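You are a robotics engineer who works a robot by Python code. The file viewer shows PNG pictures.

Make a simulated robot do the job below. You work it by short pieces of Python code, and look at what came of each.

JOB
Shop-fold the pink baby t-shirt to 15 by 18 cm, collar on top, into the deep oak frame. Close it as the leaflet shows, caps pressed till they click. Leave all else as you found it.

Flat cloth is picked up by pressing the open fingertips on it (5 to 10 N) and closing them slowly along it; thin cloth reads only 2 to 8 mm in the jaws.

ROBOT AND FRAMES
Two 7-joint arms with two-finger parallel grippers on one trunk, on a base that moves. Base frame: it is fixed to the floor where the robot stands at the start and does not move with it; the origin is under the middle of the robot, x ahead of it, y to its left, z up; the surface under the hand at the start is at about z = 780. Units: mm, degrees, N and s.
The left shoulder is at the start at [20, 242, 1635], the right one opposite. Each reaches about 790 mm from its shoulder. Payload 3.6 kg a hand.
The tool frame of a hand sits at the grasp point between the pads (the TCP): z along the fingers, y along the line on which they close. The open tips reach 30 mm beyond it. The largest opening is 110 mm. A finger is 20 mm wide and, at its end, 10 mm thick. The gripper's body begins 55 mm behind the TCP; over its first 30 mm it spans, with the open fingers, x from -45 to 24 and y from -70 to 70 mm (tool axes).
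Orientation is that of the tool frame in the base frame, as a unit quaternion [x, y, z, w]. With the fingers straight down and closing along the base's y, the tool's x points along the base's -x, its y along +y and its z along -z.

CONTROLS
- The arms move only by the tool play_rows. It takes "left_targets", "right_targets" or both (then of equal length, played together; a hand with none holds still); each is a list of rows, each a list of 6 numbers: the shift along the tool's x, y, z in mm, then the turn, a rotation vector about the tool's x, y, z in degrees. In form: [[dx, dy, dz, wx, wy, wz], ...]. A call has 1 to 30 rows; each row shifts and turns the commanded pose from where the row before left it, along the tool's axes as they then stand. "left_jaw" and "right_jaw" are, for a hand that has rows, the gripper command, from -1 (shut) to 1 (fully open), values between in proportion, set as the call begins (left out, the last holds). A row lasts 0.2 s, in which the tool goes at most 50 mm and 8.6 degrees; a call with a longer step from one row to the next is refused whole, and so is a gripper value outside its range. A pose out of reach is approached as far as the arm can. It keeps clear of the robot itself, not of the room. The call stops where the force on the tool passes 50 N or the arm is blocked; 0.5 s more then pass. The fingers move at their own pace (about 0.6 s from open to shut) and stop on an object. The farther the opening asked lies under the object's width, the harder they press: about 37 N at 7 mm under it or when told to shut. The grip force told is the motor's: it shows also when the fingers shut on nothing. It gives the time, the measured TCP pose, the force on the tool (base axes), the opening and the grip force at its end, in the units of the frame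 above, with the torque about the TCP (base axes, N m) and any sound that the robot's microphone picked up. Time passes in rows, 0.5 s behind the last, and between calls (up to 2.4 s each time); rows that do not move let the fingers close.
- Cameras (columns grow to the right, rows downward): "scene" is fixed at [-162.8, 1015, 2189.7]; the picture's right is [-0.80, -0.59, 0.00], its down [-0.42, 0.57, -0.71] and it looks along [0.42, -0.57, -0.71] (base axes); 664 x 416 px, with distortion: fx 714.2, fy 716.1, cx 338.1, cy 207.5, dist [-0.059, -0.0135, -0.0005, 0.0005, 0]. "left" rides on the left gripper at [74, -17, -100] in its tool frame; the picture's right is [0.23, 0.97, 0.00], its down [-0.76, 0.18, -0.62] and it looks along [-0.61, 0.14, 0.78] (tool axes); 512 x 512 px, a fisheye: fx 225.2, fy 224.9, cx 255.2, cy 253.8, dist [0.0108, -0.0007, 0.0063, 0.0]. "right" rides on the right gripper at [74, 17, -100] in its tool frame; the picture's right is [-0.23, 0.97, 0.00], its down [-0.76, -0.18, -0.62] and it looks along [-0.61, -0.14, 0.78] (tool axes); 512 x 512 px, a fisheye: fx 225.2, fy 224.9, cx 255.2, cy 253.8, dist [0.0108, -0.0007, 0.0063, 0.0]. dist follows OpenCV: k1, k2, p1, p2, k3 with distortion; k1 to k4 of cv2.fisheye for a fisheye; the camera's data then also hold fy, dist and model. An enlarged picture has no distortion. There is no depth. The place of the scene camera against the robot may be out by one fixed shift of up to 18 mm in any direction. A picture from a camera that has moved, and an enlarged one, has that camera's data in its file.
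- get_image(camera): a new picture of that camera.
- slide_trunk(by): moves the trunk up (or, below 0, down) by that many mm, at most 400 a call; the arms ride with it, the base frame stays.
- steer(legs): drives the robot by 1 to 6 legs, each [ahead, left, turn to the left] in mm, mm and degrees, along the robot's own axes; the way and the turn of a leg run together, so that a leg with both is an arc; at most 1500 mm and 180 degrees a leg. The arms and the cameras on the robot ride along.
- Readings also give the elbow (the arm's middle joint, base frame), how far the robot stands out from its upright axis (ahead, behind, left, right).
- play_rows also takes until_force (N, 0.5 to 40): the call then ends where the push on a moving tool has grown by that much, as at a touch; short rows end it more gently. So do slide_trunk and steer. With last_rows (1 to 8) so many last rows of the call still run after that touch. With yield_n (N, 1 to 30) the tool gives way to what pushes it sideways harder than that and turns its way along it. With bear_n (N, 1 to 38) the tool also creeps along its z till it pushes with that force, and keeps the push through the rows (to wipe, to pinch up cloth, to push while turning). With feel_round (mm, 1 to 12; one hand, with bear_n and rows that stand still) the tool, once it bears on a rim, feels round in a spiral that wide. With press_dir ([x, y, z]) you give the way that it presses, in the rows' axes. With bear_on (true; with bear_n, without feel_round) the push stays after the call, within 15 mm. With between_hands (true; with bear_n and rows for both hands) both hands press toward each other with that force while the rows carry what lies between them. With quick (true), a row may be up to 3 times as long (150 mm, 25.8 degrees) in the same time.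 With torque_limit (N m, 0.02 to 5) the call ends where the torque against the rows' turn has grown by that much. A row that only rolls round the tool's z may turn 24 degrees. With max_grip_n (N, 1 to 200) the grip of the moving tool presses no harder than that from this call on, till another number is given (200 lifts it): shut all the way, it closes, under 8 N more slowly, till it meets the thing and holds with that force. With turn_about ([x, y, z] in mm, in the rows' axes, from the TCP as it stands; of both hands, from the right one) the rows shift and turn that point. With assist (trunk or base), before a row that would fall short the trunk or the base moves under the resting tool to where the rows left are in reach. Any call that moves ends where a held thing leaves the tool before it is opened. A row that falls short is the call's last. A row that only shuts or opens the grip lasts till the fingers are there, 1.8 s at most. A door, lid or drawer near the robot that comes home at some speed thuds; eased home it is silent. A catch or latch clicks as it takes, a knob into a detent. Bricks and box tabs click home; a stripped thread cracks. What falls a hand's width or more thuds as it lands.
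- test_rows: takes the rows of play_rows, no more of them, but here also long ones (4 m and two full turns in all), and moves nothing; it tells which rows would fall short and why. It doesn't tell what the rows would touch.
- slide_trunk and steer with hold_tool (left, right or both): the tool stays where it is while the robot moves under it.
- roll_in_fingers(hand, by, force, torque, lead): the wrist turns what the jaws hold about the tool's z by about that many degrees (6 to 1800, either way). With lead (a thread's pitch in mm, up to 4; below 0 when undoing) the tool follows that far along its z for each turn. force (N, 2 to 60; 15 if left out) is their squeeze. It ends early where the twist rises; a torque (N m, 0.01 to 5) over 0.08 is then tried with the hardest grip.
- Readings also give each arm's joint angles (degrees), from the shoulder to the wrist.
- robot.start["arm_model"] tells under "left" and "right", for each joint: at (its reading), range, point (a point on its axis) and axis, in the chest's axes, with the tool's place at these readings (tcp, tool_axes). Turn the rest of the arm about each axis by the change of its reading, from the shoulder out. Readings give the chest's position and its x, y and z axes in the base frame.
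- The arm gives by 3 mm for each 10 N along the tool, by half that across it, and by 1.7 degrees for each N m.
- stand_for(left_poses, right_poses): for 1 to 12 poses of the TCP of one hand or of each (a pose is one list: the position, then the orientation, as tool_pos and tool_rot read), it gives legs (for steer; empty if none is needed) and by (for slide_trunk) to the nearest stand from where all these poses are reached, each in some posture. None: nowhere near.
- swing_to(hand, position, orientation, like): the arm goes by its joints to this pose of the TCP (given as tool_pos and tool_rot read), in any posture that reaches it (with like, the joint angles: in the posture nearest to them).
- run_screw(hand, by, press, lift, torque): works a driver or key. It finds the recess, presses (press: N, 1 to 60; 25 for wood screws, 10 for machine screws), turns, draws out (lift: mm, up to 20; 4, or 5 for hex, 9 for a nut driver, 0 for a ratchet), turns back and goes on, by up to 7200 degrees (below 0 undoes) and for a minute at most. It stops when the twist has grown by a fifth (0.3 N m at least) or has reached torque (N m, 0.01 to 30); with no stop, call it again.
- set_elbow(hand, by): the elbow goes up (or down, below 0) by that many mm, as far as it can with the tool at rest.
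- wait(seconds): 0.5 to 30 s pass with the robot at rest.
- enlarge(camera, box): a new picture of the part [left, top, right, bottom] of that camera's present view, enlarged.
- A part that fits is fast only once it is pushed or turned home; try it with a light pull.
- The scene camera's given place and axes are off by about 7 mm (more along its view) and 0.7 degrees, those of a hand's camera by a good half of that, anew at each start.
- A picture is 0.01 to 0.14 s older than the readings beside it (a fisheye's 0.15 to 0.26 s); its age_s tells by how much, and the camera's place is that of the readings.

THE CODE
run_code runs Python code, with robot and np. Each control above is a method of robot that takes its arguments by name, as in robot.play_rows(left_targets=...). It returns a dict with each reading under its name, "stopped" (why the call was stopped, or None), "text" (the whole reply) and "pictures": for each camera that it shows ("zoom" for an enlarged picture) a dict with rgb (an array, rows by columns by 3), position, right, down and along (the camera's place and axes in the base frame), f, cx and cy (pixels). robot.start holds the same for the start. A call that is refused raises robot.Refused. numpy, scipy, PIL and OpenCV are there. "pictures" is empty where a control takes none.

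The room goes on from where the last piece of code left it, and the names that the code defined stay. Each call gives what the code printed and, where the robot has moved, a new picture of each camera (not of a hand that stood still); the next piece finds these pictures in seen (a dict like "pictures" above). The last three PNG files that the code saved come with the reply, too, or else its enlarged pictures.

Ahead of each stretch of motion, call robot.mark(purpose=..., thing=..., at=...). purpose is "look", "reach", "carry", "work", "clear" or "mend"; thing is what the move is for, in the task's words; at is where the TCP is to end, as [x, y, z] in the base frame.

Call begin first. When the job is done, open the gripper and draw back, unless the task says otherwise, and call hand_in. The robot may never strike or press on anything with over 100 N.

Request:
begin()

```text
The code runs in /workdir/runs/start0.
clock: 0.0
left_tool_pos: [275.8, 66.4, 1068.6]
left_tool_rot: [-0.003, 1.0, -0.004, -0.001]
left_force: [0.0, 0.0, 0.0]
left_ft_torque: [0.0, 0.0, 0.0]
left_width: 109.9
left_gripper_force: 0.0
left_joint angles: [4.3, 5.9, -43.3, 83.4, 38.0, -98.9, 72.7]
left_elbow: [64.0, 254.0, 1325.1]
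right_tool_pos: [314.8, -148.2, 1068.2]
right_tool_rot: [-0.002, 1.0, 0.003, 0.003]
right_force: [0.0, 0.0, 0.0]
right_ft_torque: [0.0, 0.0, 0.0]
right_width: 109.9
right_gripper_force: 0.1
right_joint angles: [-1.6, -3.5, -12.9, 83.6, 26.9, -99.0, 43.4]
right_elbow: [39.1, -215.9, 1323.1]
trunk travel left (down, up): [-748.0, 15.0]
robot x, y, heading: [-3.9, -0.6, -0.1]
stands out: [370.0, 270.0, 330.0, 300.0]
chest position: [0.4, 0.1, 1634.8]
chest axes: [[1.0, 0.0, 0.0001], [0.0, 1.0, 0.0], [-0.0001, 0.0, 1.0]]
at 0 s; pictures: scene, right, left
```

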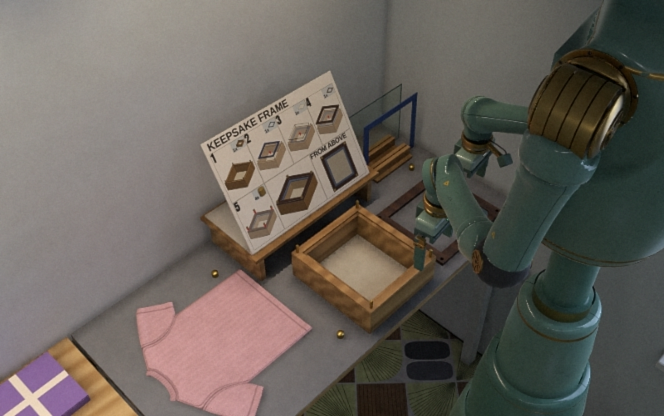

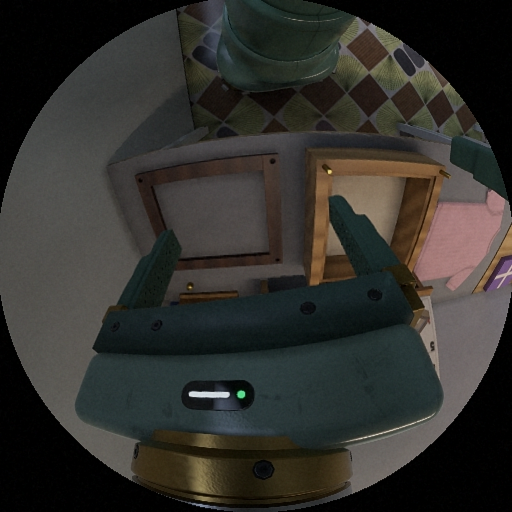

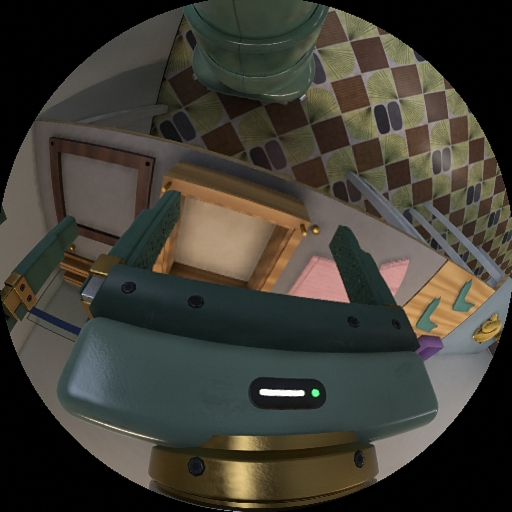

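```python
r=robot.enlarge(camera="scene", box=[195,60,375,260])
print(r['text'])
from PIL import Image
Image.fromarray(r['pictures']['zoom']['rgb']).save('z1.png')
print(r['pictures']['zoom']['rgb'].shape)
print(robot.start.keys())
print(robot.start['arm_model'])
for k,v in robot.start['pictures'].items(): print(k,{a:b for a,b in v.items() if a!='rgb'})
```

```text
2.07 times; it has an f, cx and cy of its own
(415, 664, 3)
dict_keys(['stopped', 'text', 'clock', 'left_tool_pos', 'left_tool_rot', 'left_force', 'left_ft_torque', 'left_width', 'left_gripper_force', 'left_joint angles', 'left_elbow', 'right_tool_pos', 'right_tool_rot', 'right_force', 'right_ft_torque', 'right_width', 'right_gripper_force', 'right_joint angles', 'right_elbow', 'trunk travel left (down, up)', 'robot x, y, heading', 'stands out', 'chest position', 'chest axes', 'pictures', 'arm_model'])
{'left': {'at': [4.27, 5.93, -43.28, 83.38, 37.98, -98.87, 72.74], 'range': [[-66.0, 170.0], [-23.0, 147.0], [-147.0, 147.0], [2.0, 144.0], [-164.0, 164.0], [-164.0, 164.0], [-172.0, 172.0]], 'point': [[19.7, 173.7, 0.3], [19.7, 241.7, 0.3], [26.6, 251.4, -92.6], [64.2, 254.1, -309.7], [131.6, 198.1, -350.4], [275.5, 67.8, -376.0], [275.5, 67.4, -431.0]], 'axis': [[0.0, -1.0, 0.0], [0.9972, 0.0, 0.0747], [-0.0743, -0.1034, 0.9919], [-0.678, -0.7242, -0.1263], [-0.735, 0.6654, 0.1305], [-0.8248, -0.2581, 0.5031], [0.0013, 0.0074, 1.0]], 'slides': [False, False, False, False, False, False, False], 'tcp': [275.3, 66.4, -566.0], 'tool_axes': [[-1.0, -0.0059, 0.0013], [-0.0059, 1.0, -0.0074], [-0.0013, -0.0074, -1.0]]}, 'right': {'at': [-1.65, -3.45, -12.93, 83.63, 26.94, -99.03, 43.42], 'range': [[-66.0, 170.0], [-23.0, 147.0], [-147.0, 147.0], [2.0, 144.0], [-164.0, 164.0], [-164.0, 164.0], [-172.0, 172.0]], 'point':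 [[19.7, -173.7, 0.3], [19.7, -241.7, 0.3], [17.0, -236.1, -93.1], [39.2, -216.4, -311.5], [124.2, -194.3, -351.9], [313.3, -149.5, -376.3], [313.6, -149.1, -431.3]], 'axis': [[0.0, -1.0, 0.0], [-0.9996, 0.0, 0.0285], [-0.0285, 0.0602, -0.9978], [0.222, -0.9729, -0.065], [0.9654, 0.2287, -0.125], [0.6008, -0.6229, -0.5011], [0.0061, 0.0073, -1.0]], 'slides': [False, False, False, False, False, False, False], 'tcp': [314.4, -148.1, -566.3], 'tool_axes': [[-1.0, -0.004, -0.0061], [-0.004, 1.0, 0.0073], [0.0061, 0.0073, -1.0]]}}
scene {'position': array([-162.8, 1015. , 2189.7]), 'right': array([-0.8048, -0.5935,  0.    ]), 'down': array([-0.4202,  0.5698, -0.7062]), 'along': array([ 0.4191, -0.5684, -0.708 ]), 'f': 714.2, 'cx': 338.1, 'cy': 207.5, 'fy': 716.1, 'dist': array([-0.059 , -0.0135, -0.0005,  0.0005,  0.    ]), 'model': 'radial', 'age_s': 0.067}
right {'position': array([ 240.5, -132.3, 1168.5]), 'right': array([0.2243, 0.9745, 0.009 ]), 'down': array([ 0.7586, -0.1803,  0.6262]), 'along': array([ 0.6117, -0.1337, -0.7797]), 'f': 225.2, 'cx': 255.2, 'cy': 253.8, 'fy': 224.9, 'dist': array([ 0.0108, -0.0007,  0.0063,  0.    ]), 'model': 'fisheye', 'age_s': 0.218}
left {'position': array([ 203. ,   48.9, 1169.2]), 'right': array([-0.232 ,  0.9727, -0.0064]), 'down': array([0.7616, 0.1856, 0.6209]), 'along': array([ 0.6051,  0.1392, -0.7839]), 'f': 225.2, 'cx': 255.2, 'cy': 253.8, 'fy': 224.9, 'dist': array([ 0.0108, -0.0007,  0.0063,  0.    ]), 'model': 'fisheye', 'age_s': 0.167}
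at 0 s; pictures: z1.png
```

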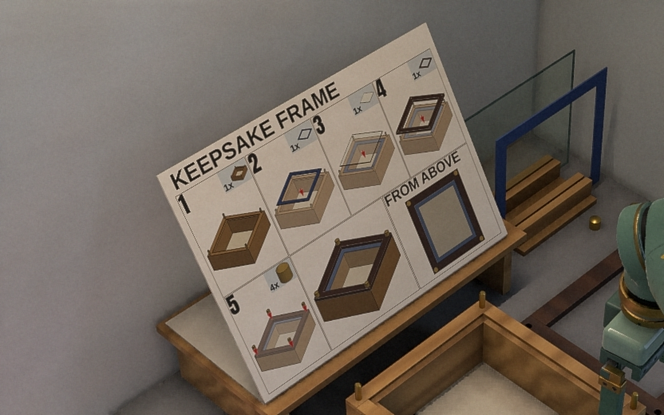

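```python
def zoom(cam,box,name=None):
    r=robot.enlarge(camera=cam, box=[int(b) for b in box])
    p=r['pictures']['zoom']
    if name: Image.fromarray(p['rgb']).save(name)
    return p
Z={}
Z['a']=zoom('scene',[215,125,305,205],'z1.png')
Z['b']=zoom('scene',[275,75,365,175],'z2.png')
Z['c']=zoom('scene',[235,160,365,250],'z3.png')
```

```text
at 0 s; pictures: z1.png, z2.png, z3.png
```

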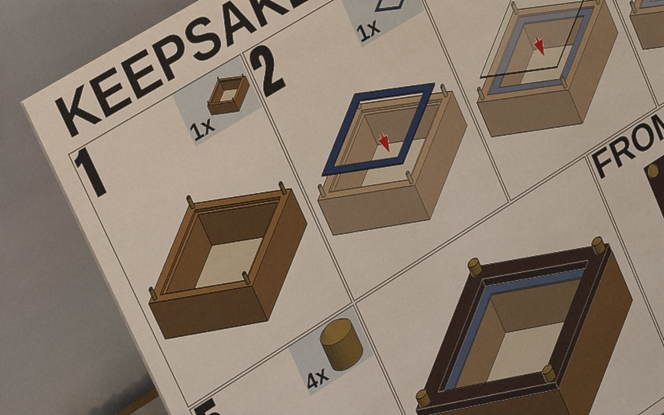

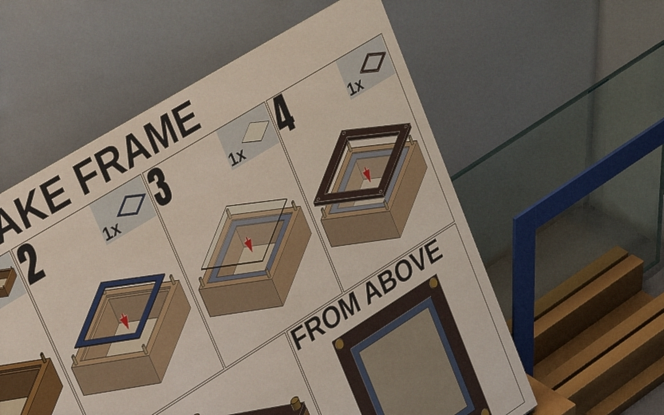

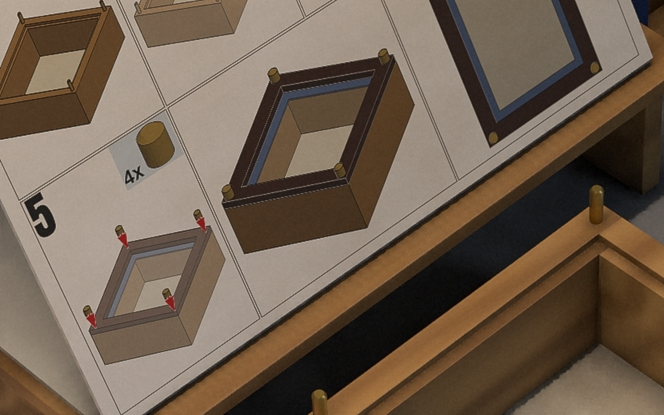

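```python
Z['shirt']=zoom('scene',[110,255,340,416],'z1.png')
Z['box']=zoom('scene',[275,190,460,345],'z2.png')
Z['rack']=zoom('scene',[335,70,465,200],'z3.png')
```

```text
at 0 s; pictures: z1.png, z2.png, z3.png
```

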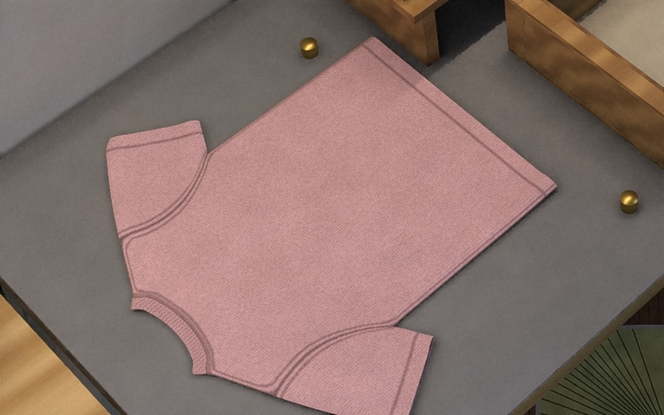

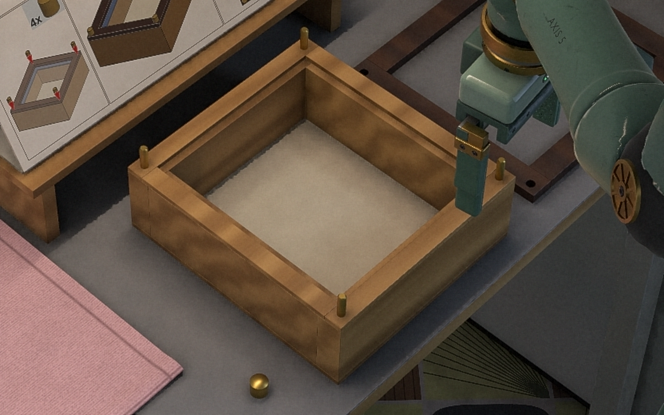

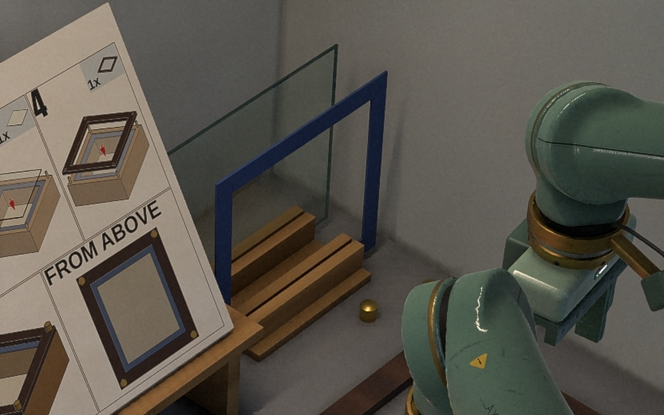

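```python
Z['r1']=zoom('right',[110,120,310,320],'z1.png')
Z['r2']=zoom('right',[280,120,480,320],'z2.png')
Z['l1']=zoom('left',[140,140,360,320],'z3.png')
for k in ['r1','r2','l1','shirt']: print(k,{a:b for a,b in Z[k].items() if a!='rgb'},Z[k]['rgb'].shape)
```

```text
r1 {'position': array([ 240.5, -132.3, 1168.5]), 'right': array([0.2243, 0.9745, 0.009 ]), 'down': array([ 0.7586, -0.1803,  0.6262]), 'along': array([ 0.6117, -0.1337, -0.7797]), 'f': 443.6, 'cx': 385.9, 'cy': 355.1, 'age_s': 0.218} (512, 512, 3)
r2 {'position': array([ 240.5, -132.3, 1168.5]), 'right': array([0.2243, 0.9745, 0.009 ]), 'down': array([ 0.7586, -0.1803,  0.6262]), 'along': array([ 0.6117, -0.1337, -0.7797]), 'f': 196.3, 'cx': 90.8, 'cy': 420.9, 'age_s': 0.218} (512, 512, 3)
l1 {'position': array([ 203. ,   48.9, 1169.2]), 'right': array([-0.232 ,  0.9727, -0.0064]), 'down': array([0.7616, 0.1856, 0.6209]), 'along': array([ 0.6051,  0.1392, -0.7839]), 'f': 438.1, 'cx': 270.3, 'cy': 316.8, 'age_s': 0.167} (512, 512, 3)
shirt {'position': array([-162.8, 1015. , 2189.7]), 'right': array([-0.8048, -0.5935,  0.    ]), 'down': array([-0.4202,  0.5698, -0.7062]), 'along': array([ 0.4191, -0.5684, -0.708 ]), 'f': 1816.3, 'cx': 623.3, 'cy': -120.7, 'age_s': 0.067} (415, 664, 3)
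at 0 s; pictures: z1.png, z2.png, z3.png
```

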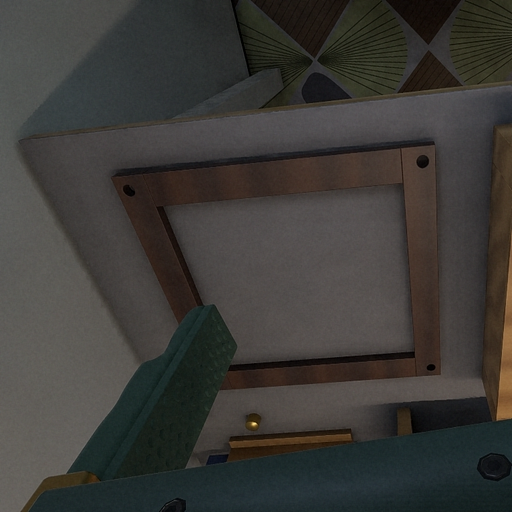

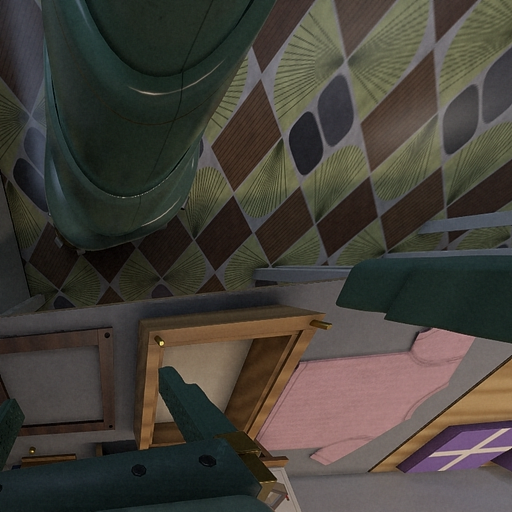

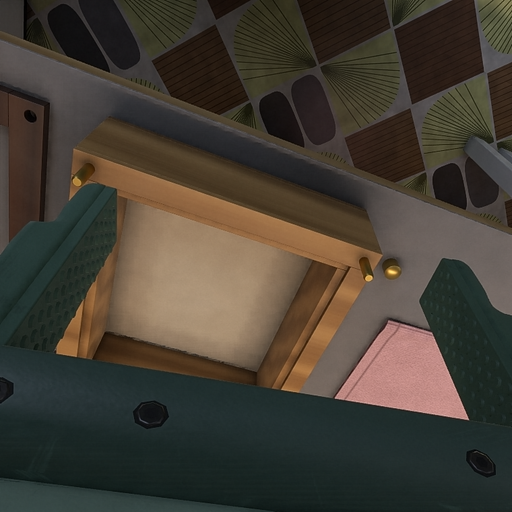

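```python
import cv2
from scipy.spatial.transform import Rotation as R
np.set_printoptions(precision=2,suppress=True,linewidth=160)
def camR(p): return np.array([p['right'],p['down'],p['along']],float)
def project(p,P):
    P=np.atleast_2d(np.asarray(P,float)); c=(P-p['position'])@camR(p).T
    f=p['f']; fy=p.get('fy',f); m=p.get('model')
    if m=='fisheye':
        r=np.hypot(c[:,0],c[:,1]); th=np.arctan2(r,c[:,2]); k=p['dist']
        td=th*(1+k[0]*th**2+k[1]*th**4+k[2]*th**6+k[3]*th**8); s=td/np.maximum(r,1e-9)
        x=c[:,0]*s;y=c[:,1]*s
    else:
        x=c[:,0]/c[:,2];y=c[:,1]/c[:,2]
        if m=='radial':
            k1,k2,p1,p2,k3=p['dist']; r2=x*x+y*y; d=1+k1*r2+k2*r2**2+k3*r2**3
            x,y=x*d+2*p1*x*y+p2*(r2+2*x*x), y*d+p1*(r2+2*y*y)+2*p2*x*y
    return np.c_[f*x+p['cx'],fy*y+p['cy']]
def ray(p,uv):
    u,v=uv; f=p['f']; fy=p.get('fy',f); m=p.get('model')
    x=(u-p['cx'])/f;y=(v-p['cy'])/fy
    if m=='fisheye':
        td=np.hypot(x,y); th=td;k=p['dist']
        for i in range(20): th=td/(1+k[0]*th**2+k[1]*th**4+k[2]*th**6+k[3]*th**8)
        d=np.array([x/td*np.sin(th),y/td*np.sin(th),np.cos(th)])
    else:
        if m=='radial':
            q=cv2.undistortPoints(np.array([[[x,y]]],float),np.eye(3),np.array(p['dist'],float))[0,0]; x,y=q
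        d=np.array([x,y,1.]); d/=np.linalg.norm(d)
    d=d@camR(p); return d/np.linalg.norm(d)
def onz(p,uv,z):
    d=ray(p,uv); o=np.array(p['position'],float); return o+d*(z-o[2])/d[2]
def tri(obs):
    A=np.zeros((3,3));b=np.zeros(3)
    for p,uv in obs:
        d=ray(p,uv);M=np.eye(3)-np.outer(d,d);A+=M;b+=M@p['position']
    X=np.linalg.solve(A,b)
    return X,[round(float(np.linalg.norm(np.cross(X-p['position'],ray(p,uv)))),1) for p,uv in obs]
def topview(p,z,xr,yr,s=1.0,name=None,grid=50,gain=1.0):
    # image: up = +x, left = +y
    xs=np.arange(xr[1],xr[0],-1/s); ys=np.arange(yr[1],yr[0],-1/s)
    X,Y=np.meshgrid(xs,ys,indexing='ij')
    uv=project(p,np.c_[X.ravel(),Y.ravel(),np.full(X.size,z)]).astype(np.float32)
    im=cv2.remap(p['rgb'],uv[:,0].reshape(X.shape),uv[:,1].reshape(X.shape),cv2.INTER_CUBIC)
    im=np.clip(im.astype(float)*gain,0,255).astype(np.uint8)
    if grid:
        ov=im.copy()
        for x in np.arange(np.ceil(xr[0]/grid)*grid,xr[1],grid):
            r_=int(round((xr[1]-x)*s)); cv2.line(ov,(0,r_),(im.shape[1],r_),(0,255,255),1); cv2.putText(im,str(int(x)),(2,r_-2),0,0.4,(255,255,0),1);cv2.putText(ov,str(int(x)),(2,r_-2),0,0.4,(255,255,0),1)
        for y in np.arange(np.ceil(yr[0]/grid)*grid,yr[1],grid):
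            c_=int(round((yr[1]-y)*s)); cv2.line(ov,(c_,0),(c_,im.shape[0]),(0,255,255),1); cv2.putText(im,str(int(y)),(c_+2,12),0,0.4,(255,255,0),1);cv2.putText(ov,str(int(y)),(c_+2,12),0,0.4,(255,255,0),1)
        im=cv2.addWeighted(im,0.75,ov,0.25,0)
    if name: Image.fromarray(im).save(name)
    return im
S0=robot.start['pictures']
topview(S0['scene'],780,(150,800),(-550,800),0.9,'z1.png',gain=1.4)
topview(S0['right'],780,(150,800),(-550,800),0.9,'z2.png',gain=1.6)
topview(S0['left'],780,(150,800),(-550,800),0.9,'z3.png',gain=1.6);
```

```text
at 0 s; pictures: z1.png, z2.png, z3.png
```

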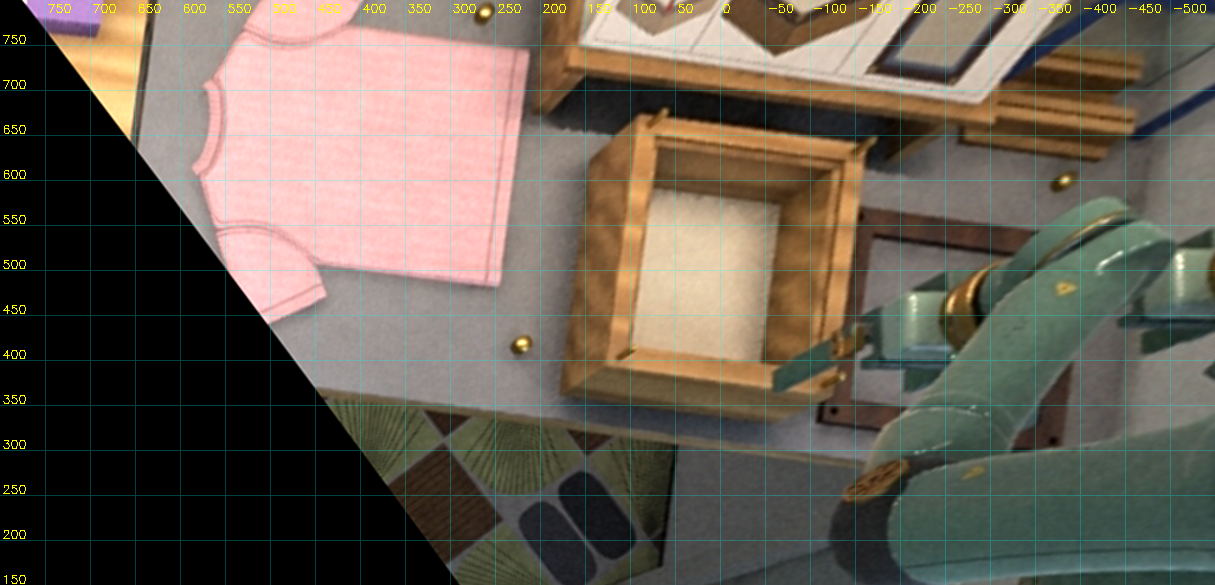

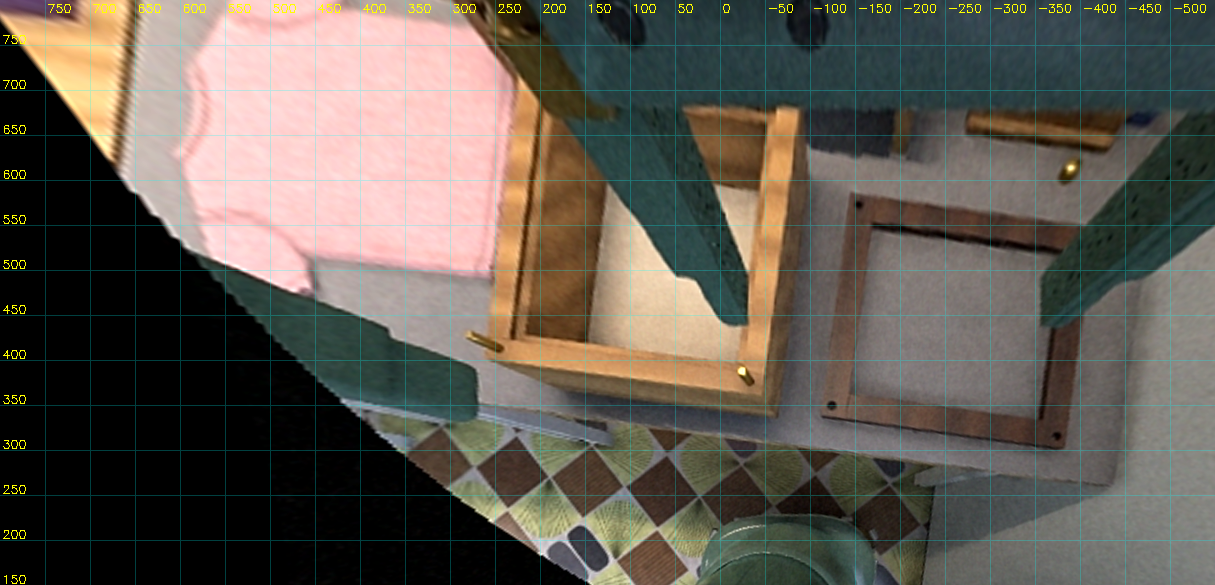

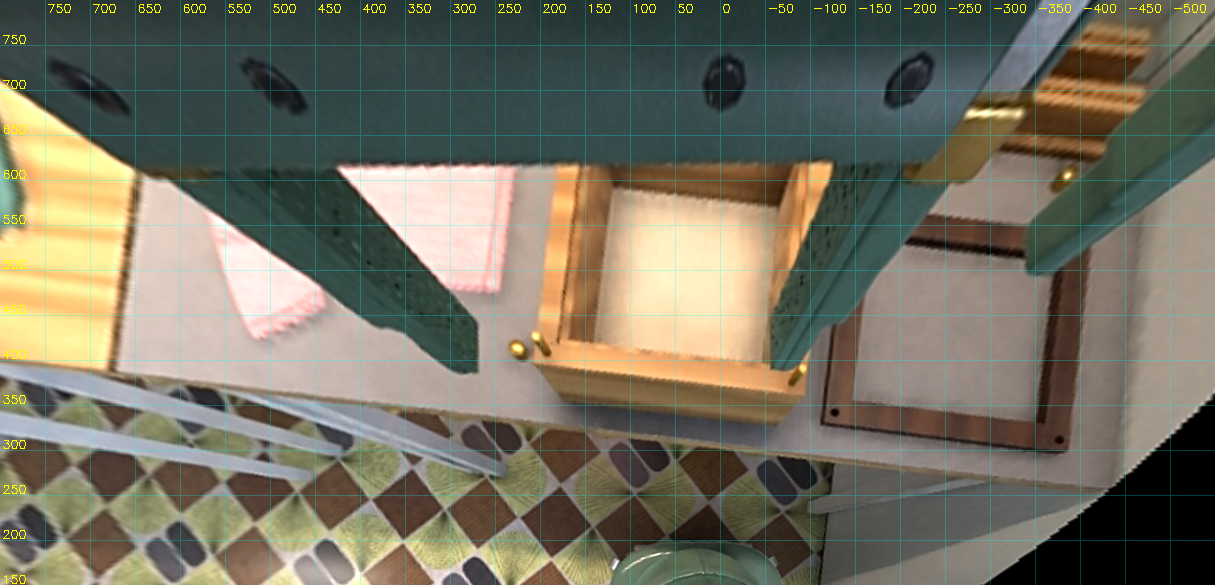

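```python
Z['shirt2']=zoom('scene',[120,262,330,416])
topview(Z['shirt2'],782,(380,950),(150,720),1.6,'z1.png',gain=1.2)
Z['l2']=zoom('left',[30,110,180,300],'z2.png')
Z['r3']=zoom('right',[140,240,320,330],'z3.png')
```

```text
at 0 s; pictures: z1.png, z2.png, z3.png
```

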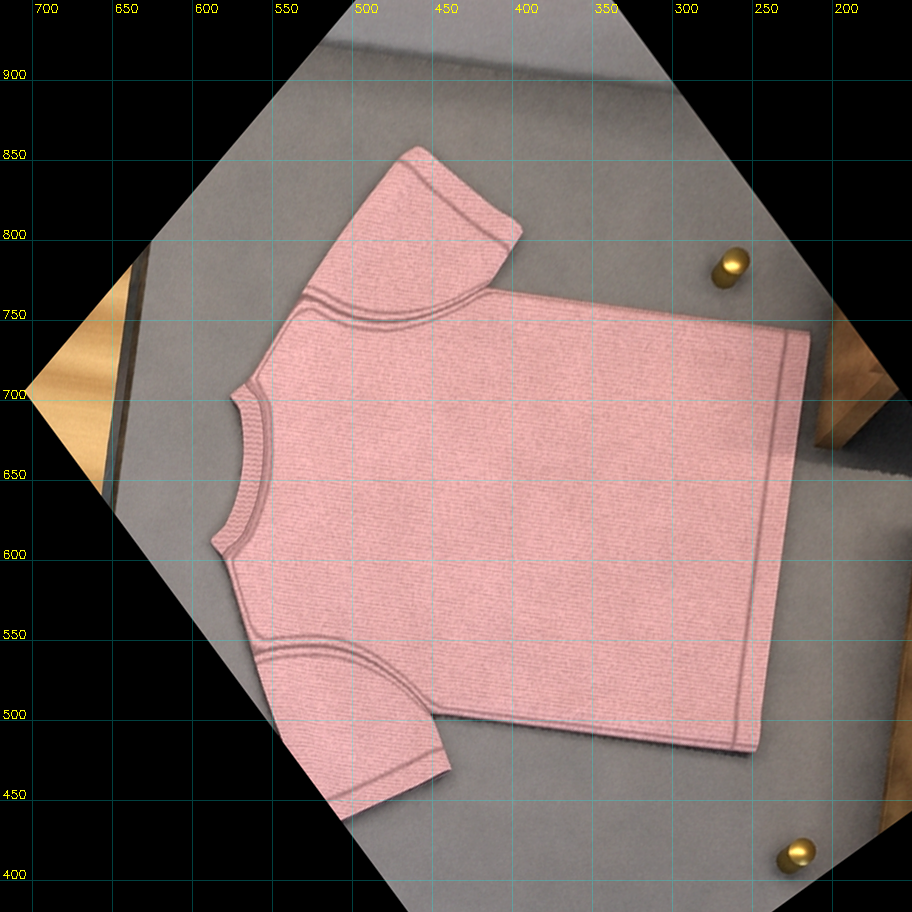

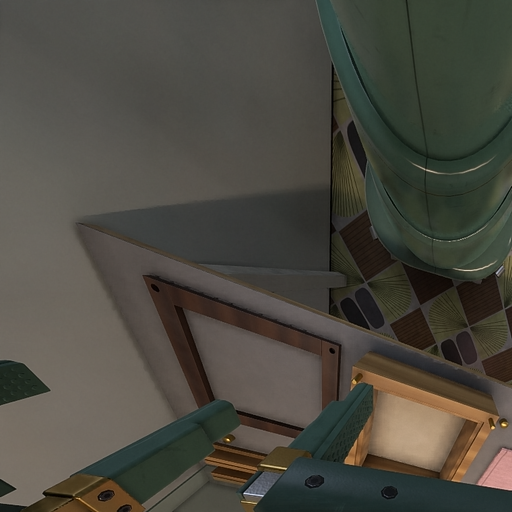

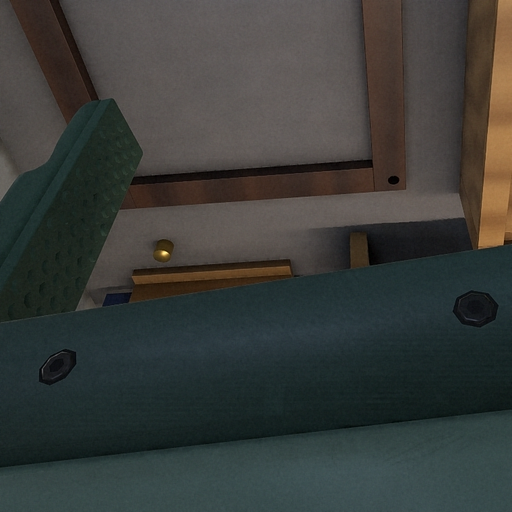

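```python
print(tri([(Z['l1'],(369,278)),(Z['box'],(342,296)),(Z['r2'],(329,326))]))
print(tri([(Z['l1'],(76,183)),(Z['box'],(501,160)),(Z['r2'],(157,339))]))
print('corner bottom NL',tri([(Z['l1'],(366,210)),(Z['box'],(338,382))]))
print('corner top NL',tri([(Z['l1'],(384,253)),(Z['box'],(340,326))]))
print('cap near',tri([(Z['l1'],(392,269)),(Z['box'],(259,384))]))
print('cap rack',tri([(Z['r3'],(163,250)),(Z['rack'],(368,310))]))
Z['stand']=zoom('scene',[190,190,310,290],'z1.png')
Z['boxfar']=zoom('scene',[320,185,400,245],'z2.png')
Z['boxnear']=zoom('scene',[330,270,420,340],'z3.png')
```

```text
(array([371.12, 164.88, 885.79]), [3.8, 1.4, 5.2])
(array([345.1 , -56.17, 876.68]), [1.0, 0.7, 0.3])
corner bottom NL (array([359.26, 176.78, 779.06]), [2.5, 2.5])
corner top NL (array([359.35, 177.48, 860.96]), [3.3, 3.3])
cap near (array([411.65, 224.09, 785.51]), [2.6, 2.6])
cap rack (array([ 594.41, -374.82,  792.41]), [4.8, 4.8])
at 0 s; pictures: z1.png, z2.png, z3.png
```

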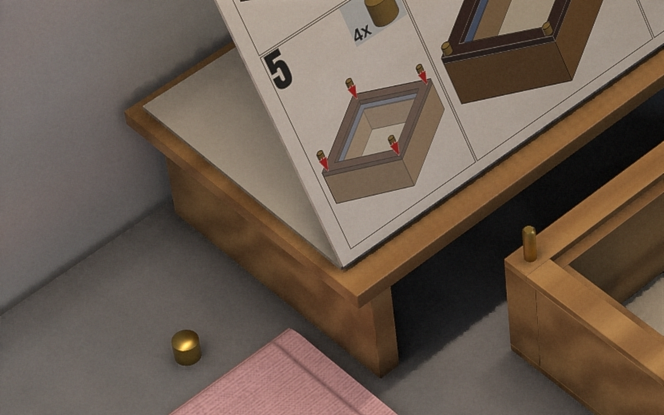

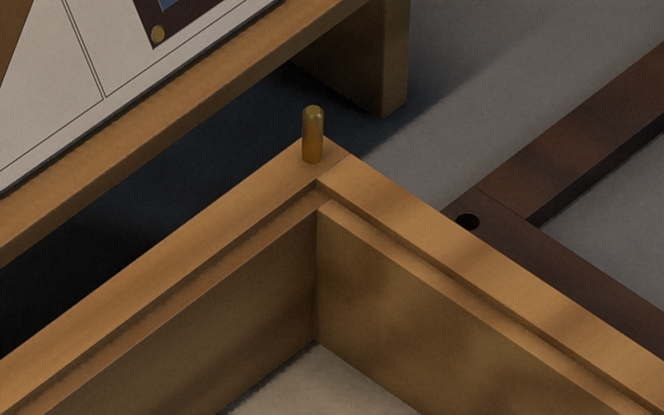

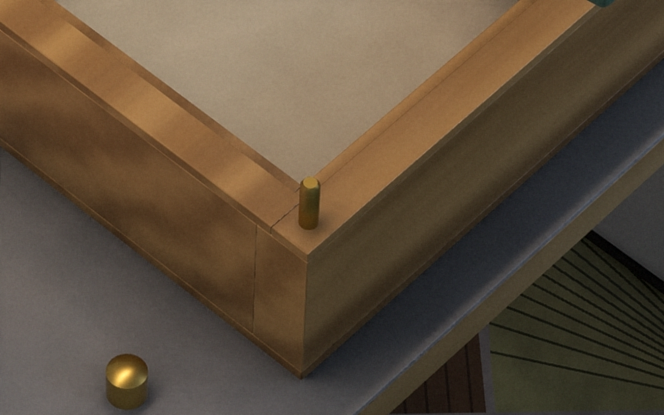

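```python
def vert(p,uvb,uvt,z0=780):
    B=onz(p,uvb,z0); zs=np.linspace(z0,z0+400,4001)
    uv=project(p,np.c_[np.full_like(zs,B[0]),np.full_like(zs,B[1]),zs]); i=np.argmin(np.linalg.norm(uv-uvt,axis=1))
    return B,zs[i],np.linalg.norm(uv[i]-uvt)
print('box NL',vert(Z['boxnear'],(302,378),(306,258)))
print('box FL',vert(Z['stand'],(510,347),(505,261)))
print('stand leg',vert(Z['stand'],(381,377),(378,296)))
for h in (858,):
    print('box top corners',onz(Z['boxnear'],(306,258),h),onz(Z['stand'],(505,261),h),onz(Z['boxfar'],(310,134),h),onz(Z['box'],(515,175),h))
    print('pins',onz(Z['boxnear'],(309,224),h),onz(Z['stand'],(529,258),h),onz(Z['boxfar'],(312,158),h),onz(Z['box'],(500,178),h))
    print('rebate corners',onz(Z['boxnear'],(271,229),h),onz(Z['stand'],(551,258),h),onz(Z['boxfar'],(317,179),h))
print('pin h',vert(Z['boxnear'],(309,224),(310,183),858))
print('rebate depth',vert(Z['boxfar'],(317,179),(317,193),858), vert(Z['boxfar'],(317,193),(317,179),850))
print('inner corner',onz(Z['boxfar'],(318,211),850),onz(Z['boxfar'],(316,341),786))
for h in (850,860,870):
    print('stand top',h,onz(Z['stand'],(357,296),h),onz(Z['stand'],(124,113),h),'leaflet BL',onz(Z['stand'],(343,268),h))
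print('leg back',onz(Z['stand'],(175,213),780))
print('caps',onz(Z['stand'],(186,352),780),onz(Z['boxnear'],(127,394),780))
print('ring r',[onz(Z['r1'],q,790) for q in [(128,190),(422,161),(431,367)]])
print('ring r corners',[onz(Z['r1'],q,790) for q in [(112,177),(435,147),(440,375),(157,206),(402,183),(415,359)]])
```

```text
box NL (array([359.84, 178.7 , 780.  ]), np.float64(859.9), np.float64(2.75925036881615))
box FL (array([623.44, 144.18, 780.  ]), np.float64(860.0), np.float64(0.8789226165551978))
stand leg (array([671.84, 209.25, 780.  ]), np.float64(855.0), np.float64(6.487013650232687))
box top corners [361.43 178.01 858.  ] [624.14 142.48 858.  ] [592.44 -92.9  858.  ] [331.54 -62.93 858.  ]
pins [369.76 163.85 858.  ] [614.09 132.12 858.  ] [584.35 -82.8  858.  ] [340.78 -51.56 858.  ]
rebate corners [380.33 174.65 858.  ] [603.51 124.31 858.  ] [576.34 -74.77 858.  ]
pin h (array([369.76, 163.85, 858.  ]), np.float64(884.1), np.float64(1.4377937625482897))
rebate depth (array([576.34, -74.77, 858.  ]), np.float64(858.0), np.float64(13.956222395678985)) (array([576.47, -75.22, 850.  ]), np.float64(857.6), np.float64(0.6550985418486875))
inner corner [570.65 -67.66 850.  ] [565.81 -61.67 786.  ]
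stand top 850 [682.21 210.89 850.  ] [900.2  183.44 850.  ] leaflet BL [703.49 199.19 850.  ]
stand top 860 [675.9  216.89 860.  ] [892.26 189.64 860.  ] leaflet BL [697.02 205.28 860.  ]
stand top 870 [669.59 222.89 870.  ] [884.33 195.85 870.  ] leaflet BL [690.55 211.37 870.  ]
leg back [866.47 185.26 780.  ]
caps [781.12 265.4  780.  ] [411.75 226.52 780.  ]
ring r [array([ 314.48, -367.71,  790.  ]), array([ 347.63, -123.49,  790.  ]), array([ 565.78, -151.9 ,  790.  ])]
ring r corners [array([ 302.07, -374.37,  790.  ]), array([ 339.55, -111.57,  790.  ]), array([ 579.95, -143.87,  790.  ]), array([ 332.19, -351.43,  790.  ]), array([ 361.02, -142.81,  790.  ]), array([ 550.25, -167.21,  790.  ])]
at 0 s; pictures: none, as the robot has not moved
```

```python
def toolcam(p,pos,rot):
    Rm=R.from_quat(rot).as_matrix()
    q=dict(p); q['position']=Rm.T@(np.array(p['position'])-pos)
    for k in('right','down','along'): q[k]=Rm.T@np.array(p[k])
    return q
st=robot.start
LC=toolcam(S0['left'],np.array(st['left_tool_pos']),st['left_tool_rot']); RC=toolcam(S0['right'],np.array(st['right_tool_pos']),st['right_tool_rot'])
def onplane(p,uv,n,c):
    d=ray(p,uv);o=np.array(p['position'],float);n=np.array(n,float);return o+d*(c-o@n)/(d@n)
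for uv in [(60,385),(437,400),(90,322),(418,352),(105,270),(408,308),(150,460),(375,455)]:
    print(uv,onplane(LC,uv,(1,0,0),24))
for uv in [(178,192),(345,227)]: print('tip',onplane(LC,uv,(1,0,0),10))
Z['g']=zoom('scene',[390,90,530,290],'z1.png')
Z['rack2']=zoom('scene',[350,75,440,185],'z2.png')
Z['l3']=zoom('left',[0,220,130,360],'z3.png')
```

```text
(60, 385) [ 24.   -49.11 -94.02]
(437, 400) [ 24.    51.65 -93.81]
(90, 322) [ 24.   -48.61 -76.28]
(418, 352) [ 24.    51.23 -75.25]
(105, 270) [ 24.   -52.94 -58.12]
(408, 308) [ 24.    57.73 -54.6 ]
(150, 460) [  24.    -26.18 -103.12]
(375, 455) [  24.     21.85 -103.53]
tip [ 10.   -53.84  30.08]
tip [10.   62.77 30.21]
at 0 s; pictures: z1.png, z2.png, z3.png
```

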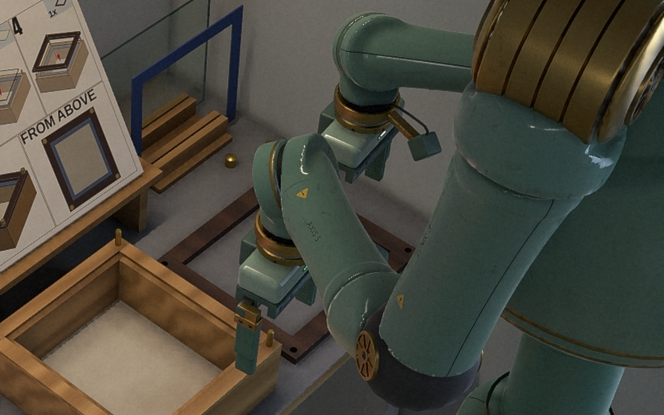

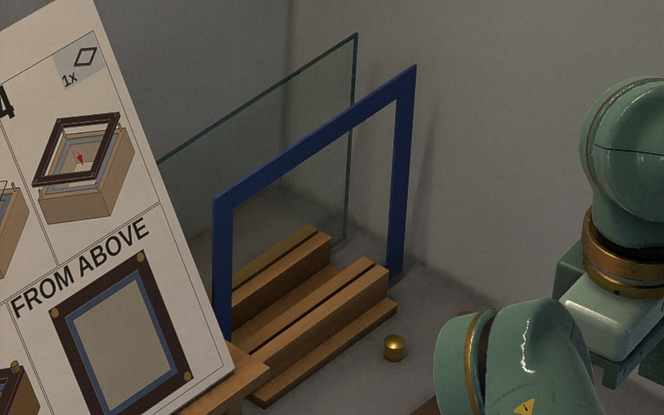

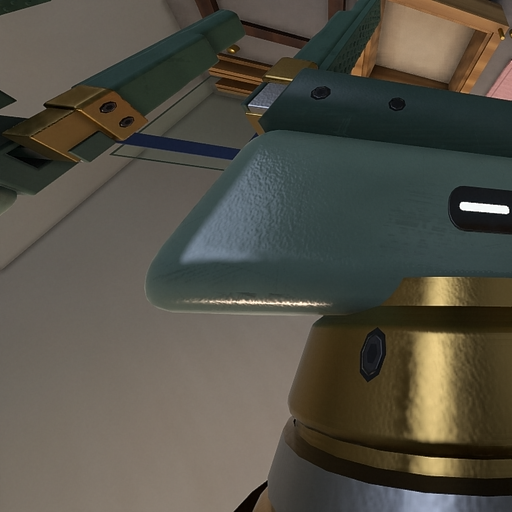

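```python
p=Z['rack2']
print('base FR',onz(p,(397,309),780),'FL',onz(p,(264,408),780), vert(p,(397,309),(398,301)))
print('glass TR',tri([(p,(357,33)),(Z['l3'],(111,153))]))
for z0 in (785,790,795):
    print('mat R',vert(p,(403,272),(417,66),z0),'glass R',vert(p,(346,245),(357,33),z0))
for z in (980,990,1000):
    print(z,'mat top',onz(p,(417,66),z),onz(p,(214,198),z),'inner',onz(p,(397,98),z-18),onz(p,(233,208),z-18))
print('rack r',onz(Z['r3'],(133,270),780),onz(Z['r3'],(290,261),780))
print('wall corner',onz(p,(288,215),780),'wall',onz(p,(420,262),780))
print('rail',vert(p,(388,297),(389,268),788))
ang=-7.0
def Rz(a): return R.from_euler('z',a,degrees=True)
def down(yaw,tilt=None):
    return Rz(yaw)*R.from_quat([0,1,0,0])
def pose(p,r): return [float(x) for x in p]+[float(x) for x in r.as_quat()]
L=[pose((470,490,810),down(ang)),pose((730,460,815),down(ang)),pose((820,440,810),down(ang)),pose((600,470,900),down(ang))]
Rr=[pose((495,275,810),down(ang)),pose((600,260,815),down(ang)),pose((735,270,810),down(ang)),pose((640,260,870),down(ang))]
print(robot.stand_for(left_poses=L,right_poses=Rr))
```

```text
base FR [ 619.32 -421.37  780.  ] FL [ 639.71 -263.31  780.  ] (array([ 619.32, -421.37,  780.  ]), np.float64(788.4), np.float64(0.09067584472466056))
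glass TR (array([ 701.88, -463.1 ,  984.89]), [2.5, 2.5])
mat R (array([ 636.83, -457.52,  785.  ]), np.float64(986.5), np.float64(6.350301740402751)) glass R (array([ 692.19, -458.77,  785.  ]), np.float64(992.6), np.float64(5.65648339685519))
mat R (array([ 633.99, -452.28,  790.  ]), np.float64(990.8), np.float64(6.350351408363114)) glass R (array([ 689.15, -453.53,  790.  ]), np.float64(996.9), np.float64(5.656314506163821))
mat R (array([ 631.14, -447.03,  795.  ]), np.float64(995.1), np.float64(6.350458693318881)) glass R (array([ 686.11, -448.28,  795.  ]), np.float64(1001.2), np.float64(5.6564721520605525))
980 mat top [ 645.3  -463.32  980.  ] [ 677.89 -242.23  980.  ] inner [ 647.91 -441.66  962.  ] [ 672.79 -259.67  962.  ]
990 mat top [ 638.62 -451.1   990.  ] [ 670.94 -231.84  990.  ] inner [ 641.31 -429.8   972.  ] [ 665.98 -249.28  972.  ]
1000 mat top [ 631.94 -438.88 1000.  ] [ 663.99 -221.44 1000.  ] inner [ 634.71 -417.93  982.  ] [ 659.18 -238.9   982.  ]
rack r [ 632.05 -429.25  780.  ] [ 656.25 -270.97  780.  ]
wall corner [ 754.88 -468.06  780.  ] wall [ 635.25 -481.55  780.  ]
rail (array([ 628.38, -421.27,  788.  ]), np.float64(817.9), np.float64(1.8511297231385646))
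{'stopped': None, 'text': 'legs: None\nby: None', 'legs': None, 'by': None, 'pictures': {}}
at 0 s; pictures: scene
```

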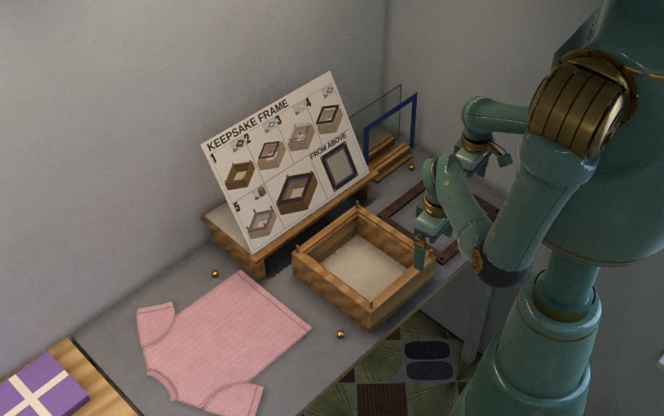

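```python
AM=robot.start['arm_model']
def fk(hand,q,pts=False):
    m=AM[hand]; Rm=np.eye(3); t=np.zeros(3); P=[]
    for i in range(7):
        a=np.array(m['axis'][i]);a=a/np.linalg.norm(a);p=np.array(m['point'][i])
        P.append(Rm@p+t)
        Ri=R.from_rotvec(a*np.radians(q[i]-m['at'][i])).as_matrix()
        t=Rm@(p-Ri@p)+t; Rm=Rm@Ri
    T=np.array(m['tool_axes']).T
    out=(Rm@np.array(m['tcp'])+t, Rm@T)
    return out+(np.array(P),) if pts else out
import time
for nm,ps in [('L',L),('R',Rr)]:
    for q in ps:
        r=robot.stand_for(**{('left_poses' if nm=='L' else 'right_poses'):[q]}); print(nm,q[:3],r['legs'],r['by'])
print(np.linalg.norm(np.diff(np.array(AM['left']['point']),axis=0),axis=1))
```

```text
L [470.0, 490.0, 810.0] [] -500.0
L [730.0, 460.0, 815.0] [[150.0, 75.0, 0.0], [0.0, 0.0, -15.0]] -500.0
L [820.0, 440.0, 810.0] [[225.0, 300.0, 0.0], [0.0, 0.0, -15.0]] -500.0
L [600.0, 470.0, 900.0] [[150.0, 0.0, 0.0]] -400.0
R [495.0, 275.0, 810.0] [[150.0, 150.0, 0.0]] -500.0
R [600.0, 260.0, 815.0] [[150.0, 225.0, 0.0]] -500.0
R [735.0, 270.0, 810.0] [[225.0, 300.0, 0.0]] -500.0
R [640.0, 260.0, 870.0] [[150.0, 150.0, 0.0], [0.0, 0.0, 15.0]] -500.0
[ 68.    93.66 220.35  96.62 195.81  55.  ]
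at 0 s; pictures: scene
```

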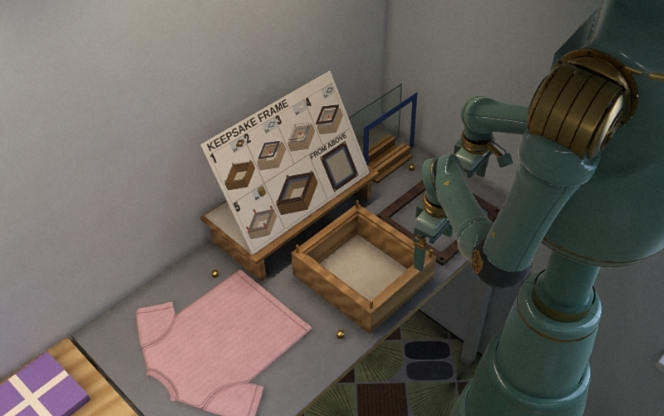

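```python
from scipy.spatial.transform import Slerp
TA=-7.0
eU=Rz(TA).apply([1,0,0]); eV=Rz(TA).apply([0,1,0]); eZ=np.array([0,0,1.])
def W(U,V,z): return U*eU+V*eV+z*eZ
def UV(P): P=np.asarray(P,float); return np.stack([P@eU,P@eV,P[...,2]],-1)
ST=dict(robot.start)
def upd(r,show=True):
    for k,v in r.items():
        if k not in('pictures',): ST[k]=v
    if show: rep(r)
    return r
def cur(h): return np.array(ST[h+'_tool_pos'],float),R.from_quat(ST[h+'_tool_rot'])
def rep(r):
    print('t',r.get('clock'),'stopped:',r.get('stopped'))
    for h in('left','right'):
        if h+'_tool_pos' in r:
            p,q=cur(h); M=(Rz(-TA)*q).as_matrix()
            print(' ',h,'UVz',UV(p),'z',M[:,2],'x',M[:,0],'F',r.get(h+'_force'),'w',r.get(h+'_width'),'g',r.get(h+'_gripper_force'))
    known=('left_','right_','clock','chest','trunk travel','robot x','stands out')
    for l in r['text'].split('\n'):
        if not l.startswith(known): print('  >',l)
def rows_from(p0,r0,poses):
    rows=[]
    for p,r in poses:
        d=r0.inv().apply(np.asarray(p,float)-p0); w=(r0.inv()*r).as_rotvec(degrees=True)
        rows.append([float(x) for x in d]+[float(x) for x in w]); p0,r0=np.asarray(p,float),r
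    return rows
def ease(n,k=0.25):
    # trapezoid speed profile, n steps
    t=(np.arange(n)+0.5)/n; v=np.minimum(1,np.minimum(t,1-t)/k+0.15); s=np.cumsum(v); return s/s[-1]
def smooth_path(way,rnd=40):
    # way: list of (p,R); returns dense arrays with rounded corners
    P=np.array([w[0] for w in way],float); Rs=R.concatenate([w[1] for w in way])
    seg=[max(np.linalg.norm(P[i+1]-P[i]),(Rs[i].inv()*Rs[i+1]).magnitude()*57.3*5.6,1e-3) for i in range(len(P)-1)]
    s=np.r_[0,np.cumsum(seg)]; sl=Slerp(s,Rs)
    def lin(t): t=np.clip(t,0,s[-1]); return np.stack([np.interp(t,s,P[:,k]) for k in range(3)],-1)
    def f(a):
        t=a*s[-1]; w=min(rnd,t,s[-1]-t)
        p=lin(t+np.linspace(-w,w,9)).mean(0) if w>0 else lin(t)
        return p,sl(np.clip(t,0,s[-1]))
    return f,s[-1]
def plan(h,way,step=40,n=None,rnd=40,start=None):
    s0=start or cur(h)
    f,Ln=smooth_path([s0]+list(way),rnd)
    if n is None: n=max(2,int(np.ceil(Ln/step/0.8)))
    return rows_from(*s0,[f(a) for a in ease(n)])
def need(h,way,step=40):
    return max(2,int(np.ceil(smooth_path([cur(h)]+list(way))[1]/step/0.8)))
def jaw(w): return float(np.clip(w/55-1,-1,1))
def move(left=None,right=None,step=42,rnd=40,n=None,test=False,lj=None,rj=None,show=True,**kw):
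    ways={h:w for h,w in(('left',left),('right',right)) if w}
    n=n or max(need(h,w,step) for h,w in ways.items())
    rows={h+'_targets':plan(h,w,n=n,rnd=rnd) for h,w in ways.items()}
    if test:
        if n>30: rows={h+'_targets':plan(h,w,n=30,rnd=rnd) for h,w in ways.items()}
        r=robot.test_rows(**rows); print(n,'rows:',r['text']); return r
    if lj is not None: kw['left_jaw']=jaw(lj)
    if rj is not None: kw['right_jaw']=jaw(rj)
    nc=int(np.ceil(n/30)); sz=int(np.ceil(n/nc))
    for i in range(0,n,sz):
        r=upd(robot.play_rows(**{k:v[i:i+sz] for k,v in rows.items()},**kw),show and i+sz>=n)
        if r['stopped']:
            if not(show and i+sz>=n): rep(r)
            break
    return r
def D(yaw=0,lean=0,side=0):
    # fingers down in the table frame; lean>0: hand body leans toward the camera side (tool +x); side: about tool x
    return Rz(TA+yaw)*R.from_quat([0,1,0,0])*R.from_euler('y',-lean,degrees=True)*R.from_euler('x',side,degrees=True)
print(D(0,30).as_matrix())
pl,ql=cur('left');pr,qr=cur('right')
for dz in (200,300,400):
    move(left=[(pl+[0,0,dz],ql)],right=[(pr+[0,0,dz],qr)],test=True)
```

```text
[[-0.86  0.12  0.5 ]
 [ 0.11  0.99 -0.06]
 [-0.5   0.   -0.87]]
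6 rows: every row is in reach
9 rows: every row is in reach
12 rows: every row is in reach
at 0 s; pictures: scene
```

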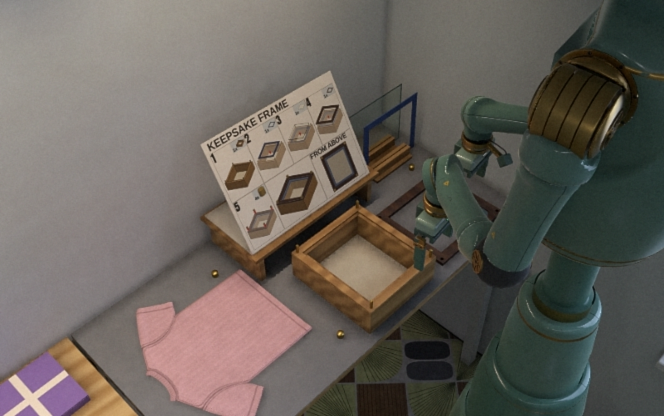

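```python
def leg_to(U,V,hd=TA):
    x,y,h=ST['robot x, y, heading']; d=Rz(-h).apply(W(U,V,0)-[x,y,0]); t=hd-h
    # arc: chord is turned by t/2 against the leg
    if abs(t)>1e-3:
        a=np.radians(t); d=Rz(-t/2).apply(d)*(a/2)/np.sin(a/2)
    return [float(d[0]),float(d[1]),float(t)]
def base(): 
    x,y,h=ST['robot x, y, heading']; print('base UV',UV([x,y,0])[:2],'head',h-TA,'chest',UV(ST['chest position']),ST['chest axes'][0],'out',ST['stands out'],'trunk',ST['trunk travel left (down, up)'],'elbows',UV(ST['left_elbow']),UV(ST['right_elbow']))
lg=leg_to(30,435); print(lg)
robot.mark(purpose="reach",thing="pink baby t-shirt",at=list(W(310,500,1068)))
r=upd(robot.steer(legs=[lg])); base()
```

```text
[60.01445834588009, 433.50857228263555, -6.9]
t 4.5 stopped: None
  left UVz [ 313.25  493.86 1068.3 ] z [-0.   -0.01 -1.  ] x [-1.    0.01  0.  ] F [0.1, 0.3, 0.2] w 109.9 g 0.1
  right UVz [ 349.36  278.55 1068.4 ] z [ 0.01  0.01 -1.  ] x [-1.    0.01 -0.01] F [-0.2, -0.1, -0.3] w 109.9 g 0.0
base UV [ 35.89 433.1 ] head -0.7999999999999998 chest [  36.68  431.59 1635.2 ] [0.9907, -0.1359, -0.0001] out [370.0, 280.0, 330.0, 300.0] trunk [-749.0, 14.0] elbows [ 104.44  683.83 1326.  ] [  78.04  193.15 1323.1 ]
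at 5 s; pictures: scene, right, left
```

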